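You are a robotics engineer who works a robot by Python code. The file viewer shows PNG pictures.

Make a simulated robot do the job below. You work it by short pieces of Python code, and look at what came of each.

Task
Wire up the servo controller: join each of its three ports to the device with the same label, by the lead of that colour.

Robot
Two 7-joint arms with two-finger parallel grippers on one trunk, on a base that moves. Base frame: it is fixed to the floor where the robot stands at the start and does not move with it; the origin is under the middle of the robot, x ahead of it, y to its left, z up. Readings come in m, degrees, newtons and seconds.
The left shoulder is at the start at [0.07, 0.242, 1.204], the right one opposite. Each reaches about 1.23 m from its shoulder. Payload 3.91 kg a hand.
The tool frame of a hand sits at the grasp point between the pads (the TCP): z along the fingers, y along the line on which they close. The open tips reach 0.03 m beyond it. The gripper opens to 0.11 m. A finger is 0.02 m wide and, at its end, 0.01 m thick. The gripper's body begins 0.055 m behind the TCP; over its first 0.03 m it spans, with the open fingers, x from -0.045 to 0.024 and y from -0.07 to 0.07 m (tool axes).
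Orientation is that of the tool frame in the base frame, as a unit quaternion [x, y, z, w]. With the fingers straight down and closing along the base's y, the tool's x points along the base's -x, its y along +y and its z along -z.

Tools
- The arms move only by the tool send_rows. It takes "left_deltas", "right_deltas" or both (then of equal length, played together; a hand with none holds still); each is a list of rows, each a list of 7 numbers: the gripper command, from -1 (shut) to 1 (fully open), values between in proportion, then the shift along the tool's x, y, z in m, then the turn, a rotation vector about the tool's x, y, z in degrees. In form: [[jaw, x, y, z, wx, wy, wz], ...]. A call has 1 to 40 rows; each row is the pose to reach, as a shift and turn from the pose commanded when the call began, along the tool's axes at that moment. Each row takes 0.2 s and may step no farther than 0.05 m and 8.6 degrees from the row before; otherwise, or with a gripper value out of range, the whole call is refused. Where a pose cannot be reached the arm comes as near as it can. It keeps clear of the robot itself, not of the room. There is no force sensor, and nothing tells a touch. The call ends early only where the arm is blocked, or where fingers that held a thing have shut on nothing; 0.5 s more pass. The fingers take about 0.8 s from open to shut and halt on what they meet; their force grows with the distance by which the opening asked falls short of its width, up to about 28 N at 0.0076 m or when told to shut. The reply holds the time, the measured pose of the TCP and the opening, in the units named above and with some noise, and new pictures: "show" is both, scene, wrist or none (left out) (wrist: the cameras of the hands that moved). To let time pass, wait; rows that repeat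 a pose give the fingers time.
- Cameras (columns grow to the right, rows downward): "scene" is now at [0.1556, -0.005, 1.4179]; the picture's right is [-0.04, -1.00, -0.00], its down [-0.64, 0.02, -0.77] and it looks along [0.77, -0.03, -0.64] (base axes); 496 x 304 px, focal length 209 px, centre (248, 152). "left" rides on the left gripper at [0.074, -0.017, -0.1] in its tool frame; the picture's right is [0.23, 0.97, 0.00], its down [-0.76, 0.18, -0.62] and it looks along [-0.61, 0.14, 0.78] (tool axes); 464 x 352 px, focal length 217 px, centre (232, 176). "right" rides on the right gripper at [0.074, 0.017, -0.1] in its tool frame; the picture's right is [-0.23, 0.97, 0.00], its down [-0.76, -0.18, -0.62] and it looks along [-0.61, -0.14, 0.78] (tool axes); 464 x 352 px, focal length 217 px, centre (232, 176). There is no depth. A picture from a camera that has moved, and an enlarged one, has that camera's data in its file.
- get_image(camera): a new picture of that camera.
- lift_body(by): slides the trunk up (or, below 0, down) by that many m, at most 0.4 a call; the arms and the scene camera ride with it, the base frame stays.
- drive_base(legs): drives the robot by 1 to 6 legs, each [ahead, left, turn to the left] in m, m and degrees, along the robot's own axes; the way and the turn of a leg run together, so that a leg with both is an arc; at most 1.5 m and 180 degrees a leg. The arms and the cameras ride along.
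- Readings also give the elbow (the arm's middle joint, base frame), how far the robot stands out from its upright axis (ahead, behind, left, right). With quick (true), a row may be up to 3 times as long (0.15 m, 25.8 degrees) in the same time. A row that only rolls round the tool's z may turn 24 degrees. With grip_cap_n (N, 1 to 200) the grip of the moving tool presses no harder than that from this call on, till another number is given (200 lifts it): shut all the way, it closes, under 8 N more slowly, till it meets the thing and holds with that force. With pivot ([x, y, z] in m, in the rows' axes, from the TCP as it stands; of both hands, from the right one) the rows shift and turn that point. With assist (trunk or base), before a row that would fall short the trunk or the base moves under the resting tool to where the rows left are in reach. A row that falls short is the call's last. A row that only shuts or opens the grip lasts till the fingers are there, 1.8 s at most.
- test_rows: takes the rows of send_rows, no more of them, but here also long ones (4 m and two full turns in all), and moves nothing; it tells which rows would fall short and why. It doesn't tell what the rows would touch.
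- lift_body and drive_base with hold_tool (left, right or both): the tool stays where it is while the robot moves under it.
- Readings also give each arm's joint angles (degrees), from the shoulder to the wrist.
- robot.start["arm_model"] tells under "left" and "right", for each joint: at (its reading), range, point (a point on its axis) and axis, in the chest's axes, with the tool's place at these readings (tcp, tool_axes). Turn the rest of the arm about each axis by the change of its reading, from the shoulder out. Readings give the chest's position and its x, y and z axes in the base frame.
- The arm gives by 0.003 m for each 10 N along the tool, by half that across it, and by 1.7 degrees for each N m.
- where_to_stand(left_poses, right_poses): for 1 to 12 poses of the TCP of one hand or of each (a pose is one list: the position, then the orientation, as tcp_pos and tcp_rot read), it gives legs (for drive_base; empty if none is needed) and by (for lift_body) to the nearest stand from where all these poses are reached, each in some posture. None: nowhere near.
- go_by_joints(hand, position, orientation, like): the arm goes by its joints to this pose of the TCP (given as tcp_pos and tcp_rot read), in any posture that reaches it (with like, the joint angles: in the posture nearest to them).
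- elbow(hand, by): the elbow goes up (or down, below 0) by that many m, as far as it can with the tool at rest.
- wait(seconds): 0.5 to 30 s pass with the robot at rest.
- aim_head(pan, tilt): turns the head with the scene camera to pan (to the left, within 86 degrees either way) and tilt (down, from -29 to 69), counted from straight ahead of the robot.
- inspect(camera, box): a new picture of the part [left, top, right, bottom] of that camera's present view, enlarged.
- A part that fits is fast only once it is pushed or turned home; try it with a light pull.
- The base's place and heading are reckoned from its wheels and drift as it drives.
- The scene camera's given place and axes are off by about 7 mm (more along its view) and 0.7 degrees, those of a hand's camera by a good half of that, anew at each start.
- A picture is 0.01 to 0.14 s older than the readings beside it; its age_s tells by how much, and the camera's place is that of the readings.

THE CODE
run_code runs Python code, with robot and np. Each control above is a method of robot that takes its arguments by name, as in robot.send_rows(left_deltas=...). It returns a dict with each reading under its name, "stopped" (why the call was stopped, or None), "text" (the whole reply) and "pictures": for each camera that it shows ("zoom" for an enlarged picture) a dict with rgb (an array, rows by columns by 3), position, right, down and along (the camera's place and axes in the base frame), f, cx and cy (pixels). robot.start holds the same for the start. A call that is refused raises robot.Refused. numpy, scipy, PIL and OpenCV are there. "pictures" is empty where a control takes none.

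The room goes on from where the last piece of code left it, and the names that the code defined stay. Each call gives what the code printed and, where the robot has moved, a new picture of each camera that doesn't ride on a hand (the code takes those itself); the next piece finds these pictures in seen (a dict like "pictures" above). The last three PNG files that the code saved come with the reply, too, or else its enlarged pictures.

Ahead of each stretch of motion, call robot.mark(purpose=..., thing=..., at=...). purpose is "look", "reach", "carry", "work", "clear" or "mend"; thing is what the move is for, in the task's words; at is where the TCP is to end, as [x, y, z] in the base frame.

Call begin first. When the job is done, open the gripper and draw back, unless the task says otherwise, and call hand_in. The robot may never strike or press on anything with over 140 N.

Request:
begin()

```text
The code runs in /workdir/runs/start0.
time: 0.0
left_tcp_pos: [0.8395, 0.1811, 1.1144]
left_tcp_rot: [0.0, 1.0, 0.001, -0.002]
left_width: 0.1102
left_joint angles: [96.3, 40.1, -87.4, 93.7, -85.1, 96.1, -126.0]
left_elbow: [0.5055, 0.5622, 1.2529]
right_tcp_pos: [0.6357, -0.3433, 1.17]
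right_tcp_rot: [0.0, 1.0, -0.001, 0.0]
right_width: 0.1098
right_joint angles: [74.4, 61.1, -51.2, 120.1, -84.2, 115.2, -122.4]
right_elbow: [0.3517, -0.7005, 1.148]
trunk travel left (down, up): [-0.649, 0.291]
robot x, y, heading: [-0.0043, -0.0031, 0.1]
stands out: [0.898, 0.27, 0.646, 0.8]
chest position: [0.0108, -0.0013, 1.203]
chest axes: [[1.0, 0.0, -0.0096], [0.0, 1.0, 0.0012], [0.0096, -0.0012, 1.0]]
head pan, tilt: [-2.0, 39.2]
at 0 s; pictures: scene
```

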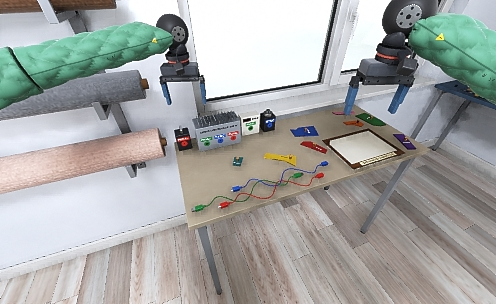

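```python
print(robot.start.keys())
print(robot.start['arm_model'])
p=robot.start['pictures']['scene']
print({k:v for k,v in p.items() if k!='rgb'})
r=robot.inspect(camera='scene',box=[165,95,290,170])
r2=robot.inspect(camera='scene',box=[180,145,340,235])
print(r['text'])
print({k:(v if k!='rgb' else v.shape) for k,v in r['pictures']['zoom'].items()})
```

```text
dict_keys(['stopped', 'text', 'time', 'left_tcp_pos', 'left_tcp_rot', 'left_width', 'left_joint angles', 'left_elbow', 'right_tcp_pos', 'right_tcp_rot', 'right_width', 'right_joint angles', 'right_elbow', 'trunk travel left (down, up)', 'robot x, y, heading', 'stands out', 'chest position', 'chest axes', 'head pan, tilt', 'pictures', 'arm_model'])
{'left': {'at': [96.34, 40.09, -87.38, 93.68, -85.11, 96.07, -126.02], 'range': [[-66.0, 170.0], [-23.0, 147.0], [-147.0, 147.0], [2.0, 144.0], [-164.0, 164.0], [-115.0, 115.0], [-172.0, 172.0]], 'point': [[0.0584, 0.1574, 0.0011], [0.0584, 0.244, 0.001], [0.1816, 0.3485, 0.0158], [0.4926, 0.564, 0.0548], [0.6154, 0.4576, 0.0773], [0.8134, 0.1848, 0.1171], [0.8144, 0.1847, 0.0621]], 'axis': [[0.0, -1.0, 0.0012], [-0.12, 0.0012, 0.9928], [-0.7595, -0.6441, -0.091], [0.1491, -0.0362, -0.9882], [-0.5832, 0.8038, -0.1175], [0.8083, 0.5886, 0.0142], [-0.0184, 0.0012, 0.9998]], 'slides': [False, False, False, False, False, False, False], 'tcp': [0.8169, 0.1845, -0.0728], 'tool_axes': [[-0.9998, -0.0006, -0.0184], [-0.0006, 1.0, -0.0012], [0.0184, -0.0012, -0.9998]]}, 'right': {'at': [74.43, 61.15, -51.18, 120.1, -84.2, 115.18, -122.4], 'range': [[-66.0, 170.0], [-23.0, 147.0], [-147.0, 147.0], [2.0, 144.0], [-164.0, 164.0], [-115.0, 115.0], [-172.0, 172.0]], 'point': [[0.0584, -0.1544, 0.0015], [0.0584, -0.241, 0.0016], [0.134, -0.3831, -0.0185], [0.3409, -0.7008, -0.0495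], [0.4474, -0.5997, 0.0236], [0.6093, -0.34, 0.1705], [0.6103, -0.3401, 0.1155]], 'axis': [[0.0, -1.0, 0.0012], [-0.259, -0.0012, -0.9659], [0.4661, -0.876, -0.1239], [-0.3285, -0.3014, 0.8951], [0.477, 0.7651, 0.4326], [-0.8443, 0.5357, -0.0165], [0.0182, -0.0021, -0.9998]], 'slides': [False, False, False, False, False, False, False], 'tcp': [0.6128, -0.3404, -0.0195], 'tool_axes': [[-0.9998, -0.0001, -0.0182], [0.0, 1.0, -0.0021], [0.0182, -0.0021, -0.9998]]}}
{'position': array([ 0.1556, -0.005 ,  1.4179]), 'right': array([-3.530e-02, -9.994e-01, -9.000e-04]), 'down': array([-0.6385,  0.0233, -0.7693]), 'along': array([ 0.7688, -0.0266, -0.6389]), 'f': 209.3, 'cx': 248.0, 'cy': 152.0, 'age_s': 0.114}
3.97 times; it has an f, cx and cy of its own
{'position': array([ 0.1556, -0.005 ,  1.4179]), 'right': array([-3.530e-02, -9.994e-01, -9.000e-04]), 'down': array([-0.6385,  0.0233, -0.7693]), 'along': array([ 0.7688, -0.0266, -0.6389]), 'f': 830.5, 'cx': 329.3, 'cy': 229.4, 'age_s': 0.114, 'rgb': (304, 496, 3)}
at 0 s; pictures: 002_zoom.png, 003_zoom.png
```

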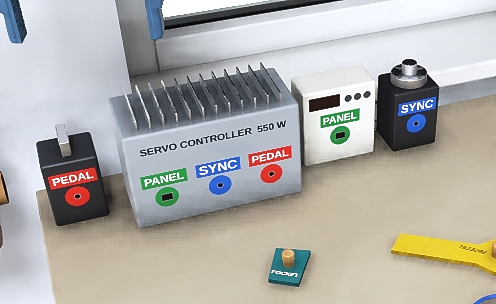

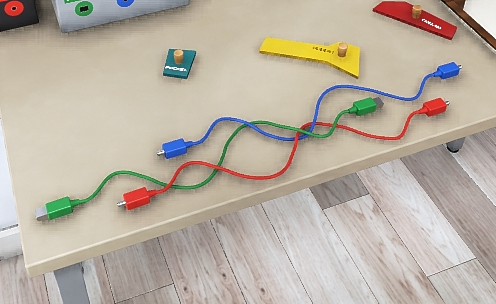

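```python
from PIL import Image
import cv2
def zoom(cam,box,name=None,scale=2):
    r=robot.inspect(camera=cam,box=box)
    p=r['pictures']['zoom']
    if name:
        im=Image.fromarray(p['rgb']); im=im.resize((im.width*scale,im.height*scale),Image.LANCZOS); im.save(name)
    return p
Z={}
Z['a']=zoom('scene',[185,175,265,224],'a.png')
Z['b']=zoom('scene',[255,150,335,199],'b.png')
Z['c']=zoom('scene',[170,110,250,159],'c.png')
for k in Z: print({kk:v for kk,v in Z[k].items() if kk!='rgb'})
```

```text
{'position': array([ 0.1556, -0.005 ,  1.4179]), 'right': array([-3.530e-02, -9.994e-01, -9.000e-04]), 'down': array([-0.6385,  0.0233, -0.7693]), 'along': array([ 0.7688, -0.0266, -0.6389]), 'f': 1297.6, 'cx': 390.6, 'cy': -142.5, 'age_s': 0.114}
{'position': array([ 0.1556, -0.005 ,  1.4179]), 'right': array([-3.530e-02, -9.994e-01, -9.000e-04]), 'down': array([-0.6385,  0.0233, -0.7693]), 'along': array([ 0.7688, -0.0266, -0.6389]), 'f': 1297.6, 'cx': -43.4, 'cy': 12.5, 'age_s': 0.114}
{'position': array([ 0.1556, -0.005 ,  1.4179]), 'right': array([-3.530e-02, -9.994e-01, -9.000e-04]), 'down': array([-0.6385,  0.0233, -0.7693]), 'along': array([ 0.7688, -0.0266, -0.6389]), 'f': 1297.6, 'cx': 483.6, 'cy': 260.5, 'age_s': 0.114}
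at 0 s; pictures: a.png, b.png, c.png
```

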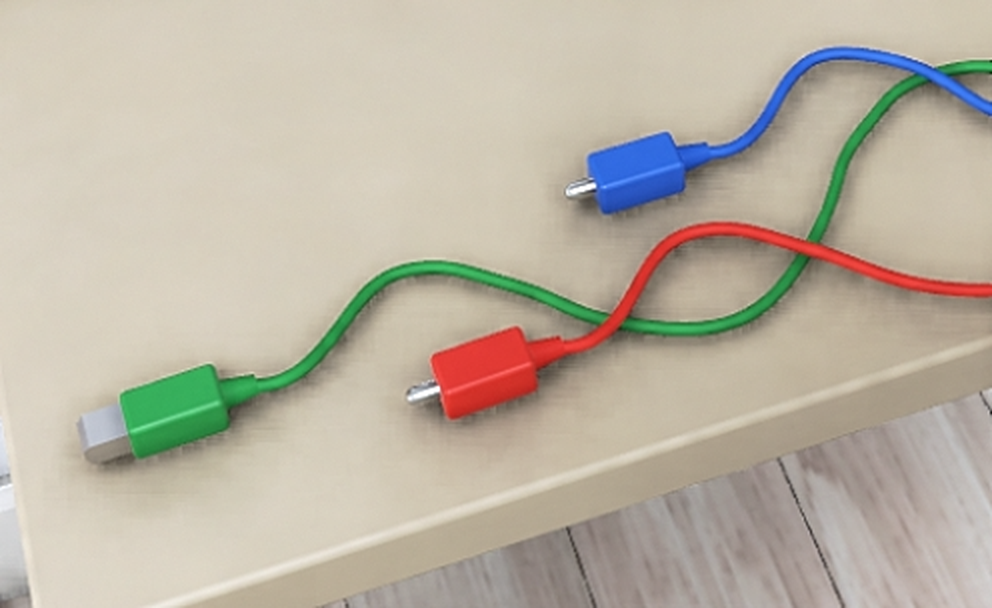

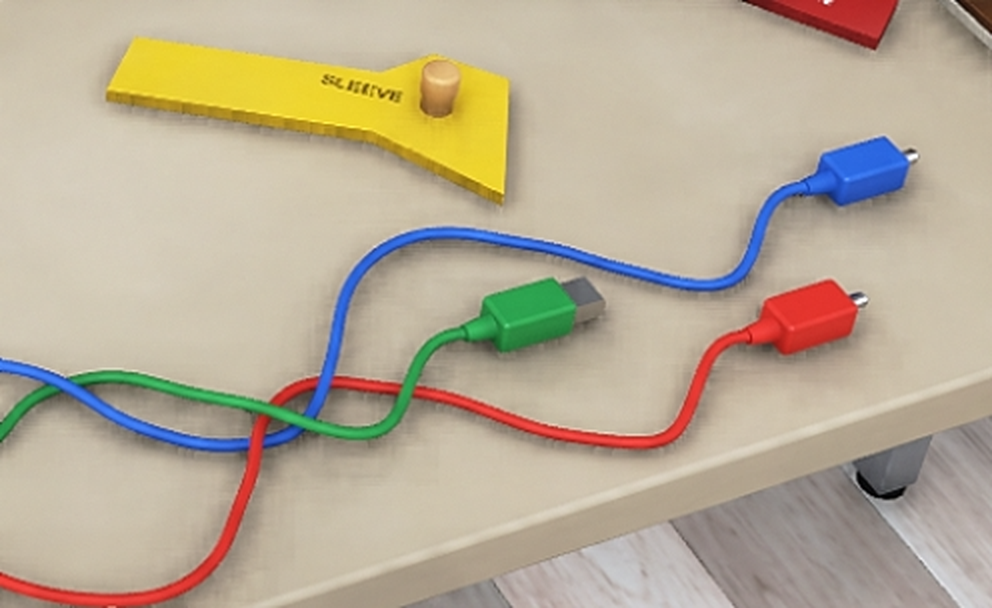

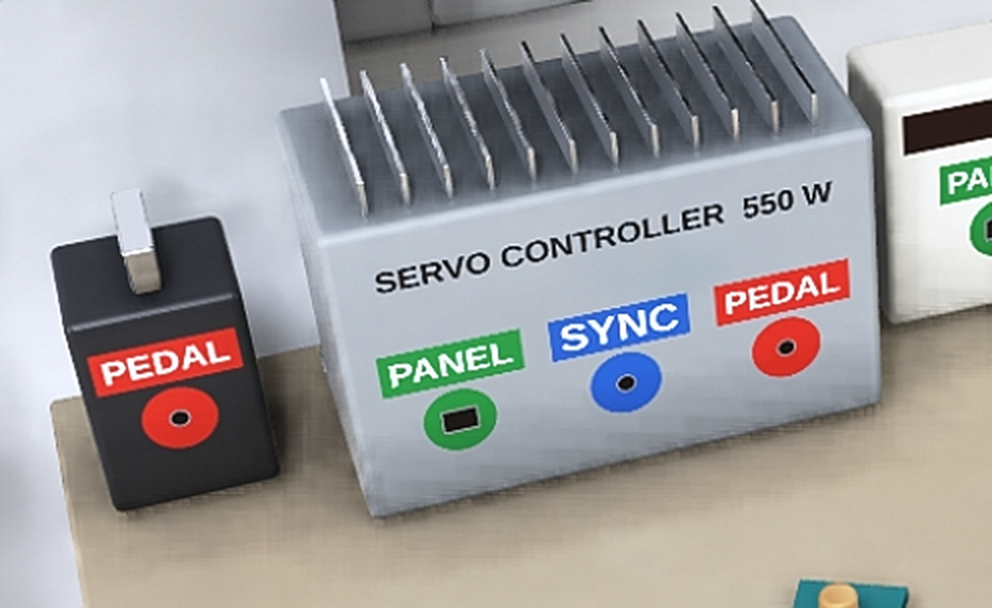

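```python
Z['d']=zoom('scene',[228,103,288,140],'a.png')
Z['e']=zoom('scene',[160,90,460,274],'b.png')
Z['f']=zoom('scene',[255,170,305,201],'c.png')
for k in 'def': print({kk:(v if kk!='rgb' else v.shape) for kk,v in Z[k].items()})
print(Z['c']['rgb'].shape)
```

```text
{'position': array([ 0.1556, -0.005 ,  1.4179]), 'right': array([-3.530e-02, -9.994e-01, -9.000e-04]), 'down': array([-0.6385,  0.0233, -0.7693]), 'along': array([ 0.7688, -0.0266, -0.6389]), 'f': 1719.6, 'cx': 165.8, 'cy': 402.6, 'age_s': 0.114, 'rgb': (304, 496, 3)}
{'position': array([ 0.1556, -0.005 ,  1.4179]), 'right': array([-3.530e-02, -9.994e-01, -9.000e-04]), 'down': array([-0.6385,  0.0233, -0.7693]), 'along': array([ 0.7688, -0.0266, -0.6389]), 'f': 345.8, 'cx': 145.6, 'cy': 102.4, 'age_s': 0.114, 'rgb': (304, 496, 3)}
{'position': array([ 0.1556, -0.005 ,  1.4179]), 'right': array([-3.530e-02, -9.994e-01, -9.000e-04]), 'down': array([-0.6385,  0.0233, -0.7693]), 'along': array([ 0.7688, -0.0266, -0.6389]), 'f': 2052.4, 'cx': -65.8, 'cy': -176.5, 'age_s': 0.114, 'rgb': (304, 496, 3)}
(304, 496, 3)
at 0 s; pictures: a.png, b.png, c.png
```

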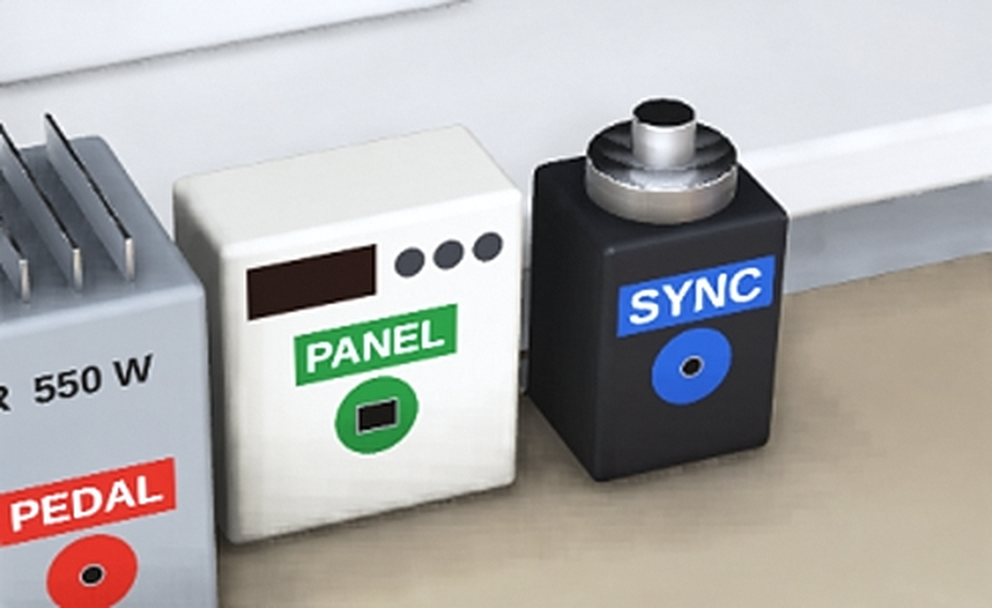

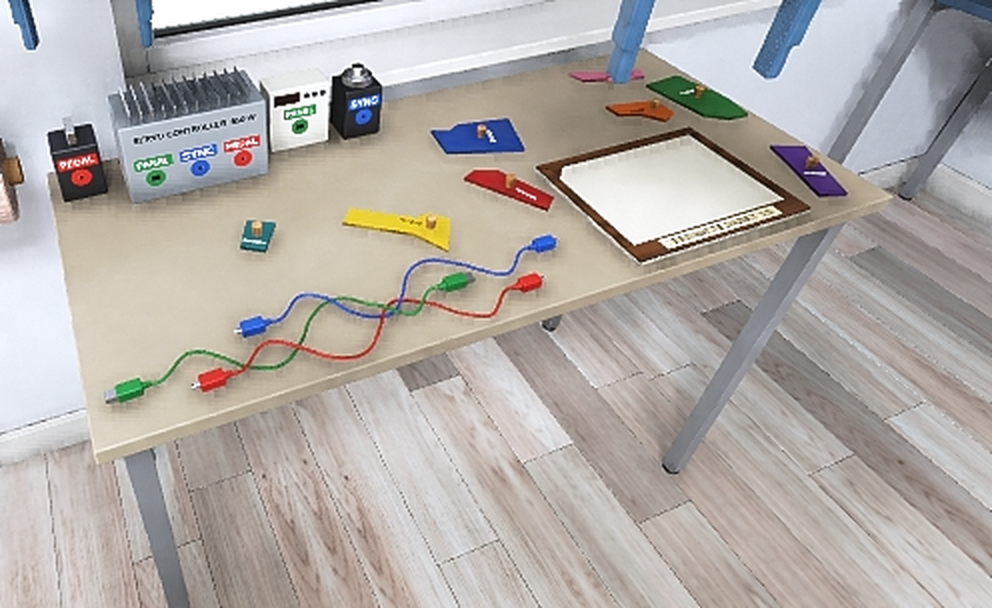

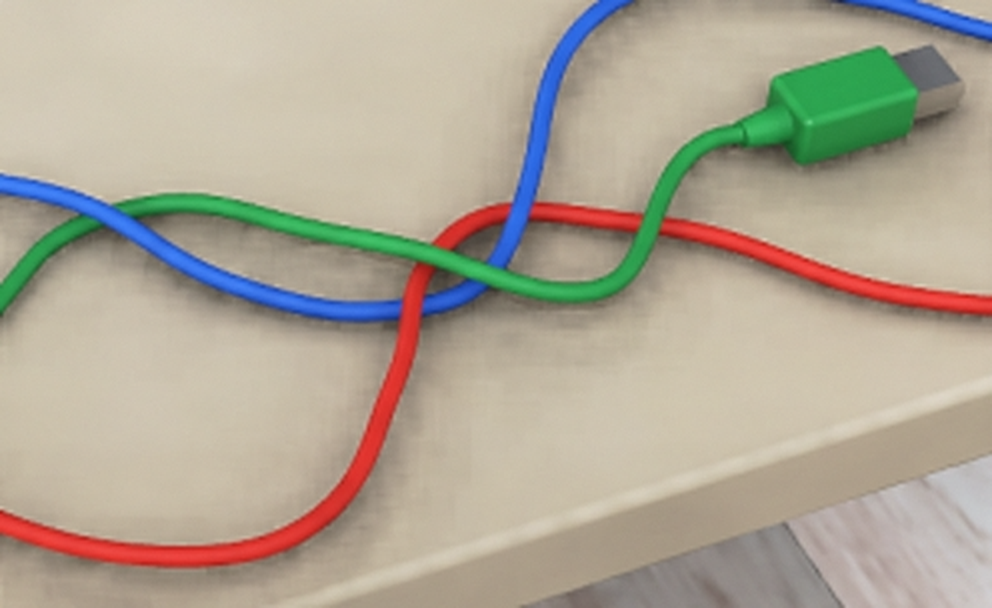

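```python
def shot(cam,name=None,scale=2):
    r=robot.get_image(camera=cam); p=r['pictures'][cam]
    if name:
        im=Image.fromarray(p['rgb']); im=im.resize((im.width*scale,im.height*scale),Image.LANCZOS); im.save(name)
    return p
L0=shot('left','a.png'); R0=shot('right','b.png')
for p in (L0,R0): print({kk:(v if kk!='rgb' else v.shape) for kk,v in p.items()})
```

```text
{'position': array([0.7645, 0.1648, 1.2155]), 'right': array([-2.278e-01,  9.737e-01, -4.000e-04]), 'down': array([0.7622, 0.1786, 0.6222]), 'along': array([ 0.6058,  0.1414, -0.7829]), 'f': 216.8, 'cx': 232.0, 'cy': 176.0, 'age_s': 0.115, 'rgb': (352, 464, 3)}
{'position': array([ 0.5608, -0.3272,  1.2712]), 'right': array([2.269e-01, 9.739e-01, 6.000e-04]), 'down': array([ 0.7618, -0.178 ,  0.623 ]), 'along': array([ 0.6069, -0.1409, -0.7823]), 'f': 216.8, 'cx': 232.0, 'cy': 176.0, 'age_s': 0.107, 'rgb': (352, 464, 3)}
at 0 s; pictures: a.png, b.png
```

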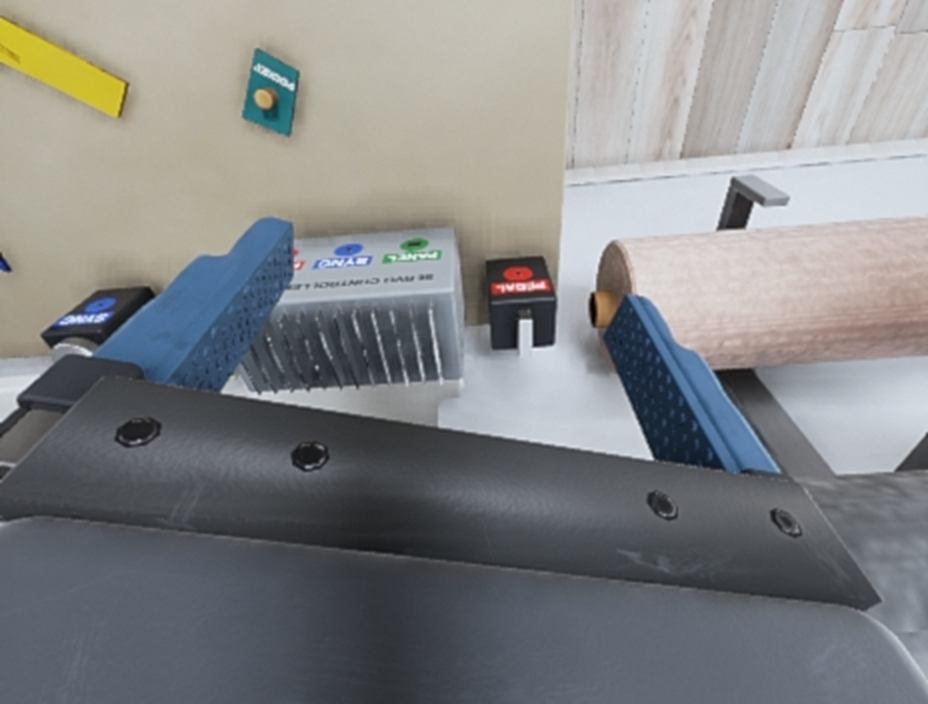

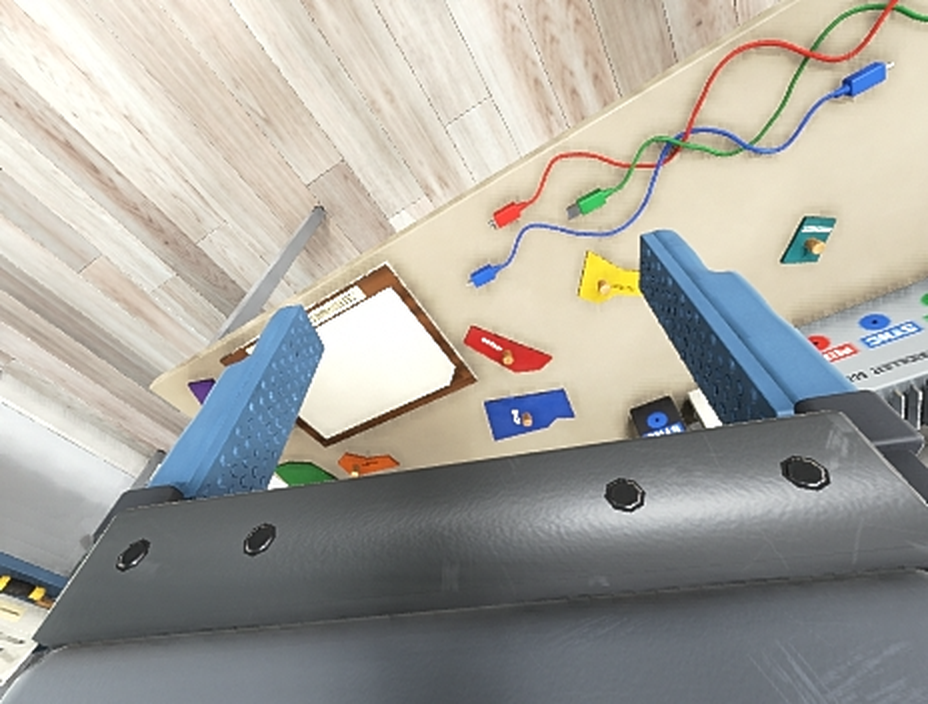

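```python
from scipy.spatial.transform import Rotation as Rot
np.set_printoptions(precision=4,suppress=True,linewidth=150)
def ray(p,u,v,s=2):
    u=u/s; v=v/s
    d=np.array(p['along'])+np.array(p['right'])*(u-p['cx'])/p['f']+np.array(p['down'])*(v-p['cy'])/p['f']
    return np.array(p['position']),d/np.linalg.norm(d)
def proj(p,X,s=2):
    d=np.array(X)-np.array(p['position'])
    z=d@np.array(p['along'])
    return np.stack([(d@np.array(p['right']))/z*p['f']+p['cx'],(d@np.array(p['down']))/z*p['f']+p['cy']],-1)*s
def tri(rays):
    A=np.zeros((3,3));b=np.zeros(3)
    for o,d in rays:
        M=np.eye(3)-np.outer(d,d);A+=M;b+=M@o
    X=np.linalg.solve(A,b)
    return X,[round(float(np.linalg.norm(np.cross(X-o,d))),4) for o,d in rays]
def onz(p,u,v,z,s=2):
    o,d=ray(p,u,v,s); return o+d*(z-o[2])/d[2]
print('devPEDAL',tri([ray(Z['c'],180,417),ray(L0,517,273)]))
print('cPANEL',tri([ray(Z['c'],461,419),ray(L0,414,244)]))
print('cSYNC',tri([ray(Z['c'],626,382),ray(L0,348,249),ray(R0,875,322)]))
print('dSYNC',tri([ray(Z['d'],691,366),ray(L0,98,304),ray(R0,657,420)]))
print('knob teal',tri([ray(Z['e'],257,224),ray(L0,264,99),ray(R0,818,248)]))
print('blue L',tri([ray(Z['a'],637,172),ray(R0,865,79)]))
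print('blue R',tri([ray(Z['b'],864,170),ray(R0,485,275)]))
print('red R',tri([ray(Z['b'],810,316),ray(R0,507,215)]))
print('green R',tri([ray(Z['b'],528,314),ray(R0,593,202)]))
print('table corner',tri([ray(Z['e'],892,196),ray(R0,150,385)]))
print('yellow corner',tri([ray(Z['b'],137,38),ray(L0,119,117)]))
print('yellow corner',tri([ray(Z['b'],503,196),ray(R0,586,251)]))
```

```text
devPEDAL (array([0.964 , 0.2701, 0.8076]), [0.0016, 0.0016])
cPANEL (array([0.954, 0.16 , 0.812]), [0.0019, 0.0019])
cSYNC (array([0.9696, 0.0983, 0.8234]), [0.0063, 0.0017, 0.0066])
dSYNC (array([ 1.0931, -0.1552,  0.8245]), [0.005, 0.0018, 0.005])
knob teal (array([0.8603, 0.0178, 0.8054]), [0.0042, 0.0007, 0.0047])
blue L (array([0.6945, 0.0246, 0.7909]), [0.0052, 0.0052])
blue R (array([ 0.8169, -0.362 ,  0.7937]), [0.0024, 0.0024])
red R (array([ 0.7497, -0.3229,  0.7909]), [0.0023, 0.0023])
green R (array([ 0.7553, -0.2286,  0.7914]), [0.0037, 0.0037])
table corner (array([ 0.8737, -0.8656,  0.8115]), [0.0007, 0.0007])
yellow corner (array([ 0.9086, -0.1165,  0.7835]), [0.0004, 0.0004])
yellow corner (array([ 0.819 , -0.2364,  0.783 ]), [0.0017, 0.0017])
at 0 s; pictures: none, as the robot has not moved
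```

```python
zt=0.776
e1=onz(Z['e'],96,455,zt); e2=onz(Z['e'],892,196,zt); e3=onz(Z['e'],48,172,zt); e4=onz(Z['e'],645,48,zt)
print(e1,e2,e3,e4)
print(np.degrees(np.arctan2(*(e1-e2)[[1,0]])),np.degrees(np.arctan2(*(e3-e1)[[1,0]])),np.linalg.norm(e1-e2),np.linalg.norm(e3-e1))
for n,(p,a,b) in dict(ctrl=(Z['c'],(374,519),(880,401)),ped=(Z['c'],(118,513),(279,476)),pan=(Z['d'],(232,547),(515,484)),syn=(Z['d'],(598,482),(769,443))).items():
    A=onz(p,*a,zt);B=onz(p,*b,zt); print(n,A,B,np.linalg.norm(A-B),np.degrees(np.arctan2(*(A-B)[[1,0]])))
# mosaic
tiles=[]
for y0 in range(95,235,45):
    for x0 in range(165,345,75):
        tiles.append(zoom('scene',[x0,y0,x0+80,y0+49]))
def topdown(tiles,z,xr=(0.5,1.2),yr=(-0.5,0.4),res=0.0008):
    xs=np.arange(xr[1],xr[0],-res); ys=np.arange(yr[1],yr[0],-res)
    X,Y=np.meshgrid(xs,ys,indexing='ij'); P=np.stack([X,Y,np.full_like(X,z)],-1)
    out=np.zeros(X.shape+(3,),np.uint8)
    for p in tiles:
        uv=proj(p,P,1).astype(np.float32)-0.5
        h,w=p['rgb'].shape[:2]
        m=(uv[...,0]>0)&(uv[...,0]<w-1)&(uv[...,1]>0)&(uv[...,1]<h-1)
        im=cv2.remap(p['rgb'],uv[...,0],uv[...,1],cv2.INTER_LINEAR)
        out[m]=im[m]
    for x in np.arange(np.ceil(xr[0]*10)/10,xr[1],0.1):
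        r=int((xr[1]-x)/res); cv2.line(out,(0,r),(out.shape[1],r),(90,90,90),1); cv2.putText(out,'%.1f'%x,(2,r-2),0,0.45,(255,0,255),1)
    for y in np.arange(np.ceil(yr[0]*10)/10,yr[1],0.1):
        c=int((yr[1]-y)/res); cv2.line(out,(c,0),(c,out.shape[0]),(90,90,90),1); cv2.putText(out,'%.1f'%y,(c+2,14),0,0.45,(255,0,255),1)
    return out
T0=tiles
Image.fromarray(topdown(tiles,zt+0.003)).save('a.png')
```

```text
[0.5391 0.1797 0.776 ] [ 0.9161 -0.9171  0.776 ] [1.0207 0.3401 0.776 ] [ 1.3919 -0.7549  0.776 ]
108.96893017429682 18.416883833902933 1.1598761538430677 0.5076804747247703
ctrl [0.9376 0.198  0.776 ] [1.0063 0.0013 0.776 ] 0.20838403544915785 109.24297874885707
ped [0.9449 0.298  0.776 ] [0.9658 0.2393 0.776 ] 0.06229693656622569 109.57294916875775
pan [ 1.0589 -0.0043  0.776 ] [ 1.0912 -0.0979  0.776 ] 0.09896350101967023 109.03682010851689
syn [ 1.0913 -0.1253  0.776 ] [ 1.1122 -0.1846  0.776 ] 0.06289934731961352 109.37263318322584
at 0 s; pictures: a.png
```

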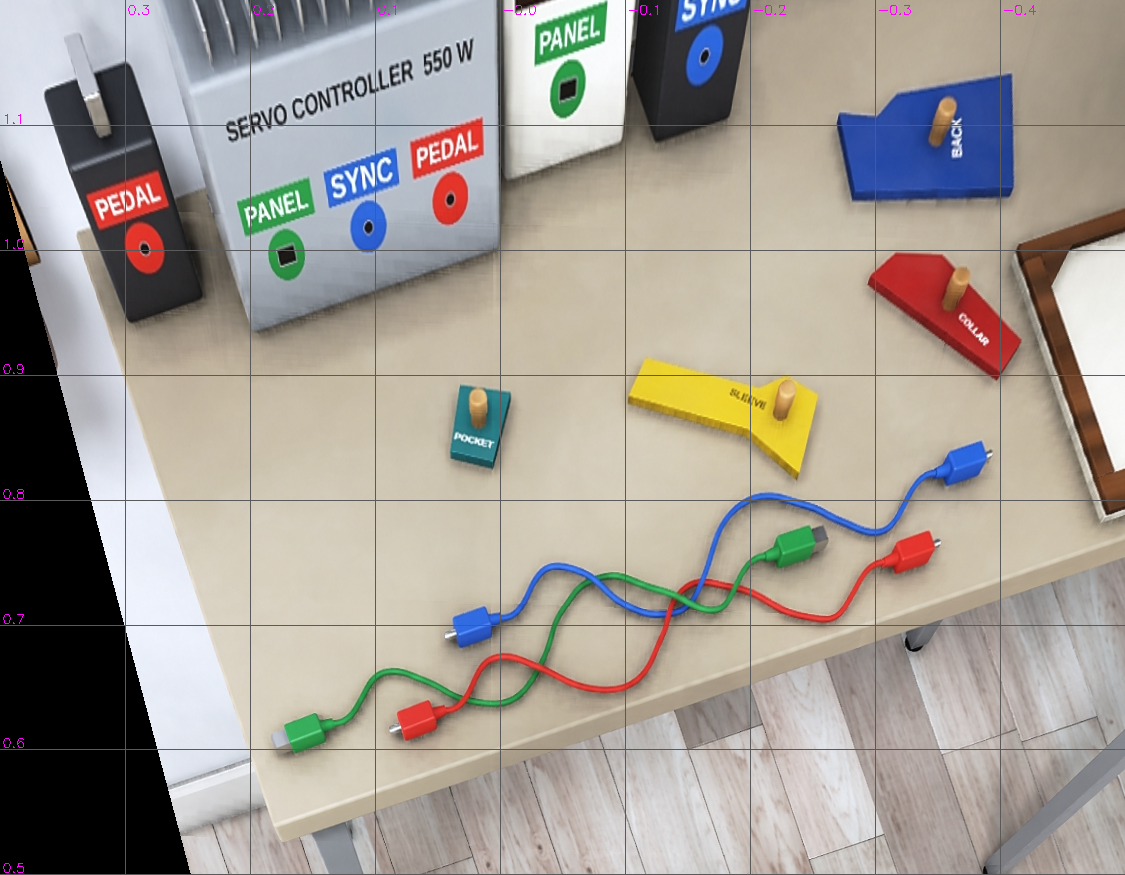

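```python
from scipy.optimize import least_squares
AM=robot.start['arm_model']
def fk(hand,q):
    m=AM[hand]; R=np.eye(3); t=np.zeros(3); pts=[]
    for i in range(7):
        a=np.array(m['axis'][i]); p=np.array(m['point'][i])
        pts.append(R@p+t)
        Ri=Rot.from_rotvec(a/np.linalg.norm(a)*np.radians(q[i]-m['at'][i])).as_matrix()
        t=R@(p-Ri@p)+t; R=R@Ri
    return R@np.array(m['tcp'])+t, R@np.array(m['tool_axes']).T, pts
RD=np.diag([-1.,1,-1])
def ori(psi,th,roll=0): return Rot.from_euler('ZYX',[psi,0,roll],degrees=True).as_matrix()@Rot.from_euler('y',-th,degrees=True).as_matrix()@RD
def ik(hand,P,R,q0,base=(0,0,0),dz=0):
    Rb=Rot.from_euler('z',base[2],degrees=True).as_matrix(); c=np.array([base[0],base[1],0])+Rb@np.array([0.0108,0,1.203+dz])
    Pc=Rb.T@(np.array(P)-c); Rc=Rb.T@R
    rg=np.array(AM[hand]['range'])
    q0=np.clip(q0,rg[:,0]+.1,rg[:,1]-.1)
    def f(q):
        p,r,_=fk(hand,q)
        return np.r_[(p-Pc)*100,Rot.from_matrix(r@Rc.T).as_rotvec()*30,(q-q0)*np.array([2,2,3,1,1,1,.3])*1e-3]
    s=least_squares(f,q0,bounds=(rg[:,0],rg[:,1]))
    return s.x,np.linalg.norm(s.fun[:6])
a=np.radians(19); U=np.array([np.cos(a),np.sin(a),0]); V=np.array([-np.sin(a),np.cos(a),0]); ZZ=np.array([0,0,1.])
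def tb(u,v,z): return u*U+v*V+z*ZZ
poses={'left':[(0.604,-0.15,0.806,109),(0.962,-0.057,0.84,19),(0.66,-0.215,0.806,109),(0.923,-0.222,0.84,19),(0.622,-0.065,0.806,109),(0.923,-0.1625,0.84,19)],
'right':[(0.638,-0.455,0.806,-71),(0.972,-0.398,0.84,19),(0.656,-0.604,0.806,-71),(0.963,-0.505,0.84,19),(0.66,-0.38,0.806,-111),(0.923,-0.282,0.84,19)]}
for base in [(0,0,0),(0,0,19),(*tb(0.08,-0.28,0)[:2],19),(*tb(0.15,-0.30,0)[:2],19)]:
    print('base',np.round(base,3))
    for h in poses:
        q=np.array(AM[h]['at'])
        for (u,v,z,psi) in poses[h]:
            q,e=ik(h,tb(u,v,z),ori(psi,25),q,base); print('  ',h,(u,v,psi),np.round(q),round(e,2))
zoom('scene',[130,0,260,120],'a.png'); zoom('scene',[320,0,460,125],'b.png');
```

```text
base [0 0 0]
   left (0.604, -0.15, 109) [  74.   28.  -97.  108. -103.  106.   12.] 0.0
   left (0.962, -0.057, 19) [  79.   41.  -95.   87. -122.   69. -106.] 0.0
   left (0.66, -0.215, 109) [  76.   21.  -97.   96. -102.  105.    6.] 0.0
   left (0.923, -0.222, 19) [  80.   26.  -96.   81. -122.   73.  -99.] 0.0
   left (0.622, -0.065, 109) [  75.   37.  -99.  113. -104.  104.    8.] 0.0
   left (0.923, -0.1625, 19) [  80.   32.  -97.   86. -122.   72.  -99.] 0.0
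   right (0.638, -0.455, -71) [  52.   38.  -65.  104. -139.  111.  -56.] 0.0
   right (0.972, -0.398, 19) [  64.   16.  -62.   60. -129.   70. -161.] 0.0
   right (0.656, -0.604, -71) [  54.   45.  -64.   95. -137.  101.  -68.] 0.0
   right (0.963, -0.505, 19) [  65.   21.  -62.   57. -124.   68. -169.] 0.0
   right (0.66, -0.38, -111) [  62.   31.  -77.   94. -117.  115.   -9.] 0.0
   right (0.923, -0.282, 19) [  67.   18.  -75.   74. -127.   71. -144.] 0.0
base [ 0  0 19]
   left (0.604, -0.15, 109) [  74.    6.  -98.   96. -106.  108.    2.] 0.0
   left (0.962, -0.057, 19) [  79.   14.  -95.   72. -120.   67. -115.] 0.0
   left (0.66, -0.215, 109) [  75.   -2.  -98.   83. -105.  106.   -4.] 0.0
   left (0.923, -0.222, 19) [  79.   -0.  -97.   64. -120.   70. -109.] 0.0
   left (0.622, -0.065, 109) [  77.   14. -101.  102. -105.  104.    0.] 0.0
   left (0.923, -0.1625, 19) [  81.    6.  -98.   70. -119.   69. -108.] 0.0
   right (0.638, -0.455, -71) [  45.   64.  -62.  114. -129.  104.  -45.] 0.0
   right (0.972, -0.398, 19) [  58.   44.  -60.   77. -125.   70. -151.] 0.0
   right (0.656, -0.604, -71) [  46.   73.  -63.  105. -127.   92.  -57.] 0.0
   right (0.963, -0.505, 19) [  59.   50.  -60.   74. -118.   66. -159.] 0.0
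   right (0.66, -0.38, -111) [  51.   54.  -65.  106. -114.  114.   -3.] 0.0
   right (0.923, -0.282, 19) [  58.   42.  -63.   88. -129.   74. -138.] 0.0
base [ 0.167 -0.239 19.   ]
   left (0.604, -0.15, 109) [  71.   37.  -99.  125. -113.  107.    1.] 0.0
   left (0.962, -0.057, 19) [  79.   44.  -95.   95. -121.   64. -120.] 0.0
   left (0.66, -0.215, 109) [  74.   29.  -99.  116. -110.  106.   -1.] 0.0
   left (0.923, -0.222, 19) [  79.   32.  -97.   97. -125.   71. -106.] 0.0
   left (0.622, -0.065, 109) [  74.   47. -101.  127. -116.  104.   -7.] 0.0
   left (0.923, -0.1625, 19) [  79.   37.  -97.   99. -124.   69. -109.] 0.0
   right (0.638, -0.455, -71) [  58.   43.  -83.  124. -122.  115.  -12.] 0.0
   right (0.972, -0.398, 19) [  67.   34.  -79.   92. -129.   75. -121.] 0.0
   right (0.656, -0.604, -71) [  59.   58.  -83.  124. -124.  106.  -25.] 0.0
   right (0.963, -0.505, 19) [  67.   43.  -80.   95. -126.   71. -125.] 0.0
   right (0.66, -0.38, -111) [  62.   34.  -84.  113. -102.  112.   29.] 0.0
   right (0.923, -0.282, 19) [  68.   26.  -82.   95. -132.   80. -111.] 0.0
base [ 0.239 -0.235 19.   ]
   left (0.604, -0.15, 109) [  69.   40. -101.  134. -115.  109.    7.] 0.0
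   left (0.962, -0.057, 19) [  78.   50.  -96.  105. -124.   65. -115.] 0.0
   left (0.66, -0.215, 109) [  72.   32. -100.  125. -111.  108.    6.] 0.0
   left (0.923, -0.222, 19) [  78.   37.  -97.  108. -128.   73. -101.] 0.0
   left (0.622, -0.065, 109) [  71.   51. -102.  135. -118.  105.   -3.] 0.0
   left (0.923, -0.1625, 19) [  79.   42.  -98.  110. -128.   71. -104.] 0.0
   right (0.638, -0.455, -71) [  60.   42.  -89.  130. -119.  115.   -2.] 0.0
   right (0.972, -0.398, 19) [  70.   37.  -85.  102. -130.   77. -112.] 0.0
   right (0.656, -0.604, -71) [  61.   60.  -89.  132. -123.  106.  -16.] 0.0
   right (0.963, -0.505, 19) [  69.   47.  -85.  105. -128.   72. -117.] 0.0
   right (0.66, -0.38, -111) [  64.   34.  -89.  120. -100.  109.   38.] 0.0
   right (0.923, -0.282, 19) [  70.   27.  -88.  104. -132.   82. -102.] 0.0
at 0 s; pictures: a.png, b.png
```

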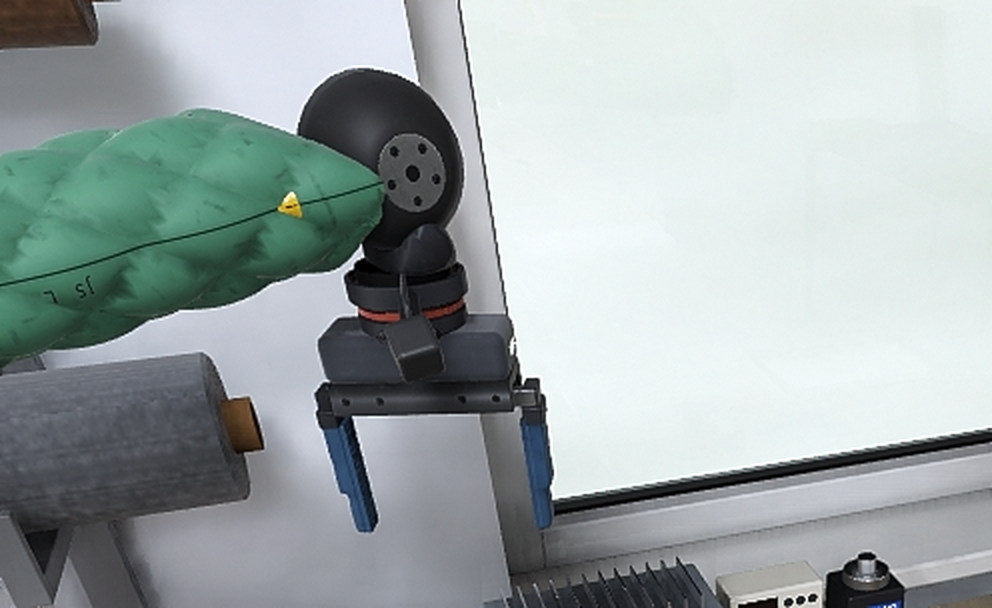

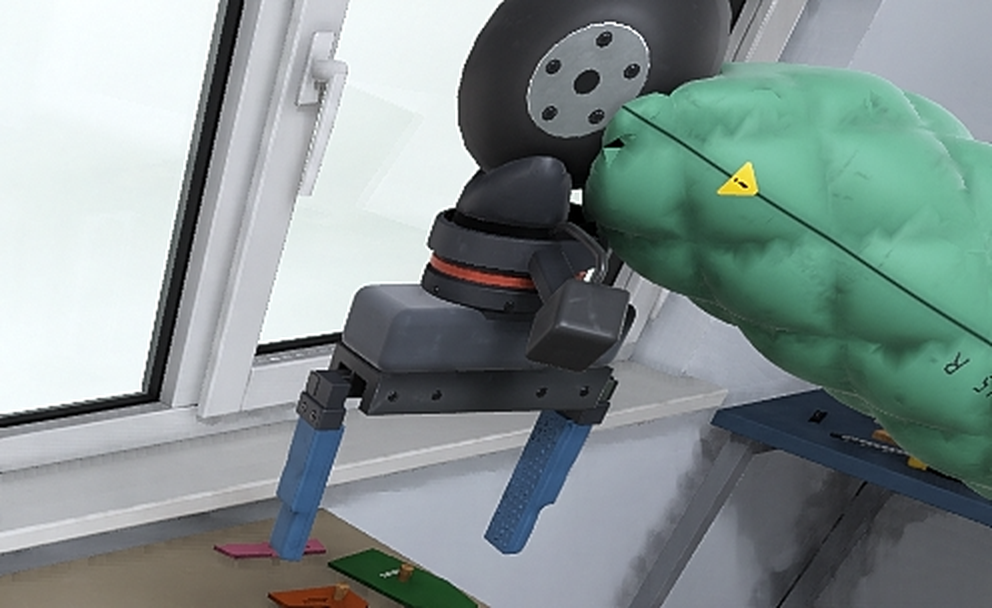

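```python
r=robot.get_image(camera='right'); print(r.keys()); print(r['text'])
for i in range(4):
    p=shot('right'); print(p['position'],p['along'],p['right'])
from scipy.spatial.transform import Slerp
CMD={h:[np.array(robot.start[h+'_tcp_pos']),Rot.from_quat(robot.start[h+'_tcp_rot']).as_matrix(),1.0] for h in ('left','right')}
def jaw(w): return float(np.clip(w/0.11*2-1,-1,1))
def torows(h,seq):
    P0,R0_,_=CMD[h]
    return [[float(j),*map(float,R0_.T@(P-P0)),*map(float,Rot.from_matrix(R0_.T@R).as_rotvec(degrees=True))] for P,R,j in seq]
def plan(h,wps,vs=0.04,ws=7.5,blend=1.2,nmin=2,n=None):
    # smooth path through waypoints (P,R,jaw) from the commanded pose
    W=[tuple(CMD[h])]+list(wps)
    d=[max(np.linalg.norm(b[0]-a[0])/vs,np.degrees(Rot.from_matrix(a[1].T@b[1]).magnitude())/ws,1e-3) for a,b in zip(W,W[1:])]
    s=np.r_[0,np.cumsum(d)]; S=s[-1]
    if n is None: n=max(nmin,int(np.ceil(S+1.5)))
    tt=np.linspace(0,n,n*20+1); ramp=min(1.5,n/2)
    vel=np.minimum(1,np.minimum(tt,n-tt)/ramp); pos=np.r_[0,np.cumsum((vel[1:]+vel[:-1])/2)]; pos=pos/pos[-1]*S
    sl=Slerp(s,Rot.from_matrix([w[1] for w in W])); PP=np.array([w[0] for w in W]); JJ=[w[2] for w in W]
    out=[]
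    for x in pos[20::20]:
        b=max(0,min(blend,x,S-x)); xs=np.clip(x+np.linspace(-b,b,9),0,S)
        P=np.array([np.interp(xs,s,PP[:,k]).mean() for k in range(3)])
        out.append((P,sl(xs).mean().as_matrix(),float(np.interp(x,s,JJ))))
    return out
LAST={}
def run(seqs,**kw):
    n=max(len(s) for s in seqs.values())
    seqs={h:s+[s[-1]]*(n-len(s)) for h,s in seqs.items()}
    r=robot.send_rows(**{h+'_deltas':torows(h,s) for h,s in seqs.items()},**kw)
    for h,s in seqs.items():
        CMD[h]=list(s[-1])
        Pm=np.array(r[h+'_tcp_pos']); Rm=Rot.from_quat(r[h+'_tcp_rot']).as_matrix()
        print(h,'rows',n,'t',r['time'],'pos',Pm,'err mm',(Pm-CMD[h][0])*1e3,'deg',Rot.from_matrix(Rm@CMD[h][1].T).as_rotvec(degrees=True).round(2),'w',r[h+'_width'],'q',r[h+'_joint angles'])
    if r['stopped']: print('STOPPED',r['stopped'],r['text'])
    LAST['r']=r
    return r
seq=[(tb(u,v,z+0.0),ori(psi,25),0) for u,v,z,psi in poses['right']]
print(robot.test_rows(right_deltas=torows('right',seq))['text'])
seq=[(tb(u,v,z+0.0),ori(psi,25),0) for u,v,z,psi in poses['left']]
print(robot.test_rows(left_deltas=torows('left',seq))['text'])
zoom('right',[100,100,380,260],'a.png'); zoom('left',[80,90,360,250],'b.png');
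```

```text
dict_keys(['stopped', 'text', 'taken', 'pictures'])
taken
[ 0.5608 -0.3272  1.2712] [ 0.6069 -0.1409 -0.7823] [0.2269 0.9739 0.0006]
[ 0.5608 -0.3272  1.2712] [ 0.6069 -0.1409 -0.7823] [0.2269 0.9739 0.0006]
[ 0.5608 -0.3272  1.2712] [ 0.6069 -0.1409 -0.7823] [0.2269 0.9739 0.0006]
[ 0.5608 -0.3272  1.2712] [ 0.6069 -0.1409 -0.7823] [0.2269 0.9739 0.0006]
every row is in reach
every row is in reach
at 0 s; pictures: scene, a.png, b.png
```

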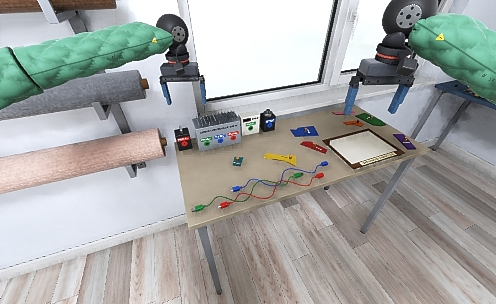

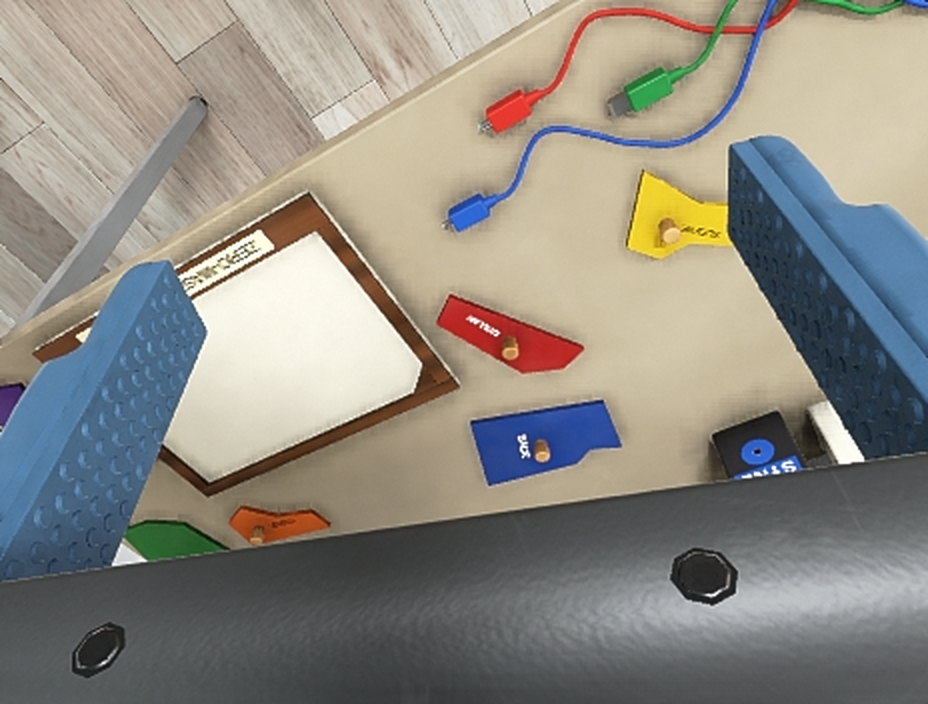

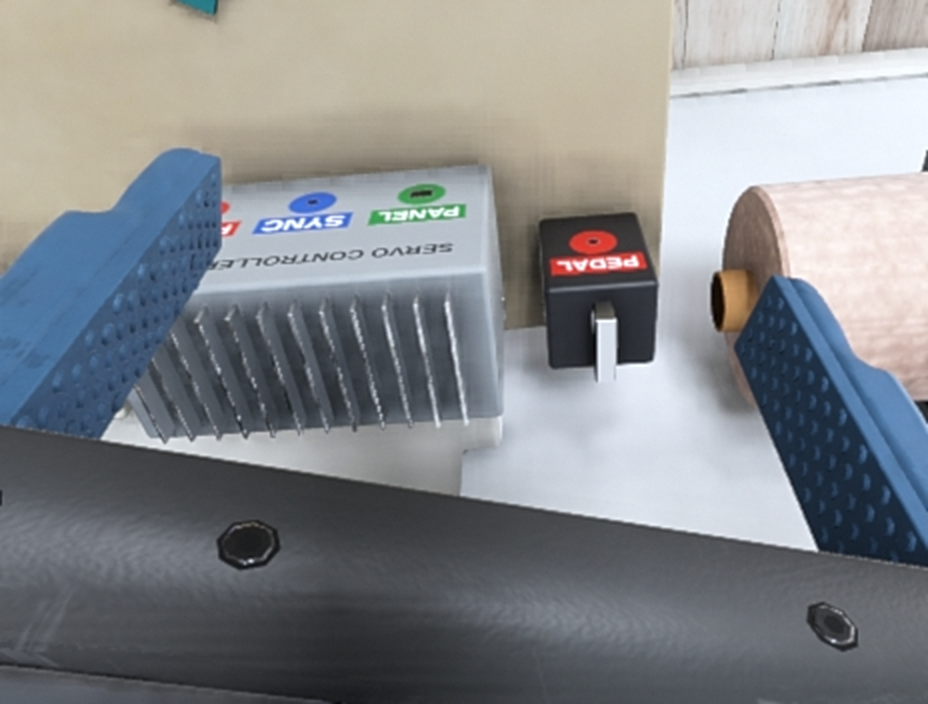

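```python
import time
def mosaic(cam,k=4,box=None):
    W,H=(496,304) if cam=='scene' else (464,352)
    w,h=W//k,H//k
    if box is None: box=[0,0,W,H]
    nx=int(np.ceil((box[2]-box[0])/w)); ny=int(np.ceil((box[3]-box[1])/h))
    x0=int(max(0,min(box[0],W-nx*w))); y0=int(max(0,min(box[1],H-ny*h)))
    out=np.zeros((ny*H,nx*W,3),np.uint8)
    for j in range(ny):
        for i in range(nx):
            p=robot.inspect(camera=cam,box=[x0+i*w,y0+j*h,x0+(i+1)*w,y0+(j+1)*h])['pictures']['zoom']
            out[j*H:(j+1)*H,i*W:(i+1)*W]=p['rgb']
            if i==0 and j==0: p0=dict(p)
    p0['rgb']=out; p0['cam']=cam
    return p0
t=time.time()
M={}
M['R0']=mosaic('right',4,[0,0,464,260]); M['L0']=mosaic('left',4,[0,0,464,260]); M['S0']=mosaic('scene',4,[120,85,460,235])
print(time.time()-t)
for k in M: print(k,M[k]['f'],M[k]['cx'],M[k]['cy'],M[k]['rgb'].shape)
for k,n in zip(M,'abc'): Image.fromarray(M[k]['rgb']).save(n+'.png')
```

```text
13.002965450286865
R0 867.1 928.0 704.0 (1056, 1856, 3)
L0 867.1 928.0 704.0 (1056, 1856, 3)
S0 837.2 512.0 268.0 (608, 1488, 3)
at 0 s; pictures: a.png, b.png, c.png
```

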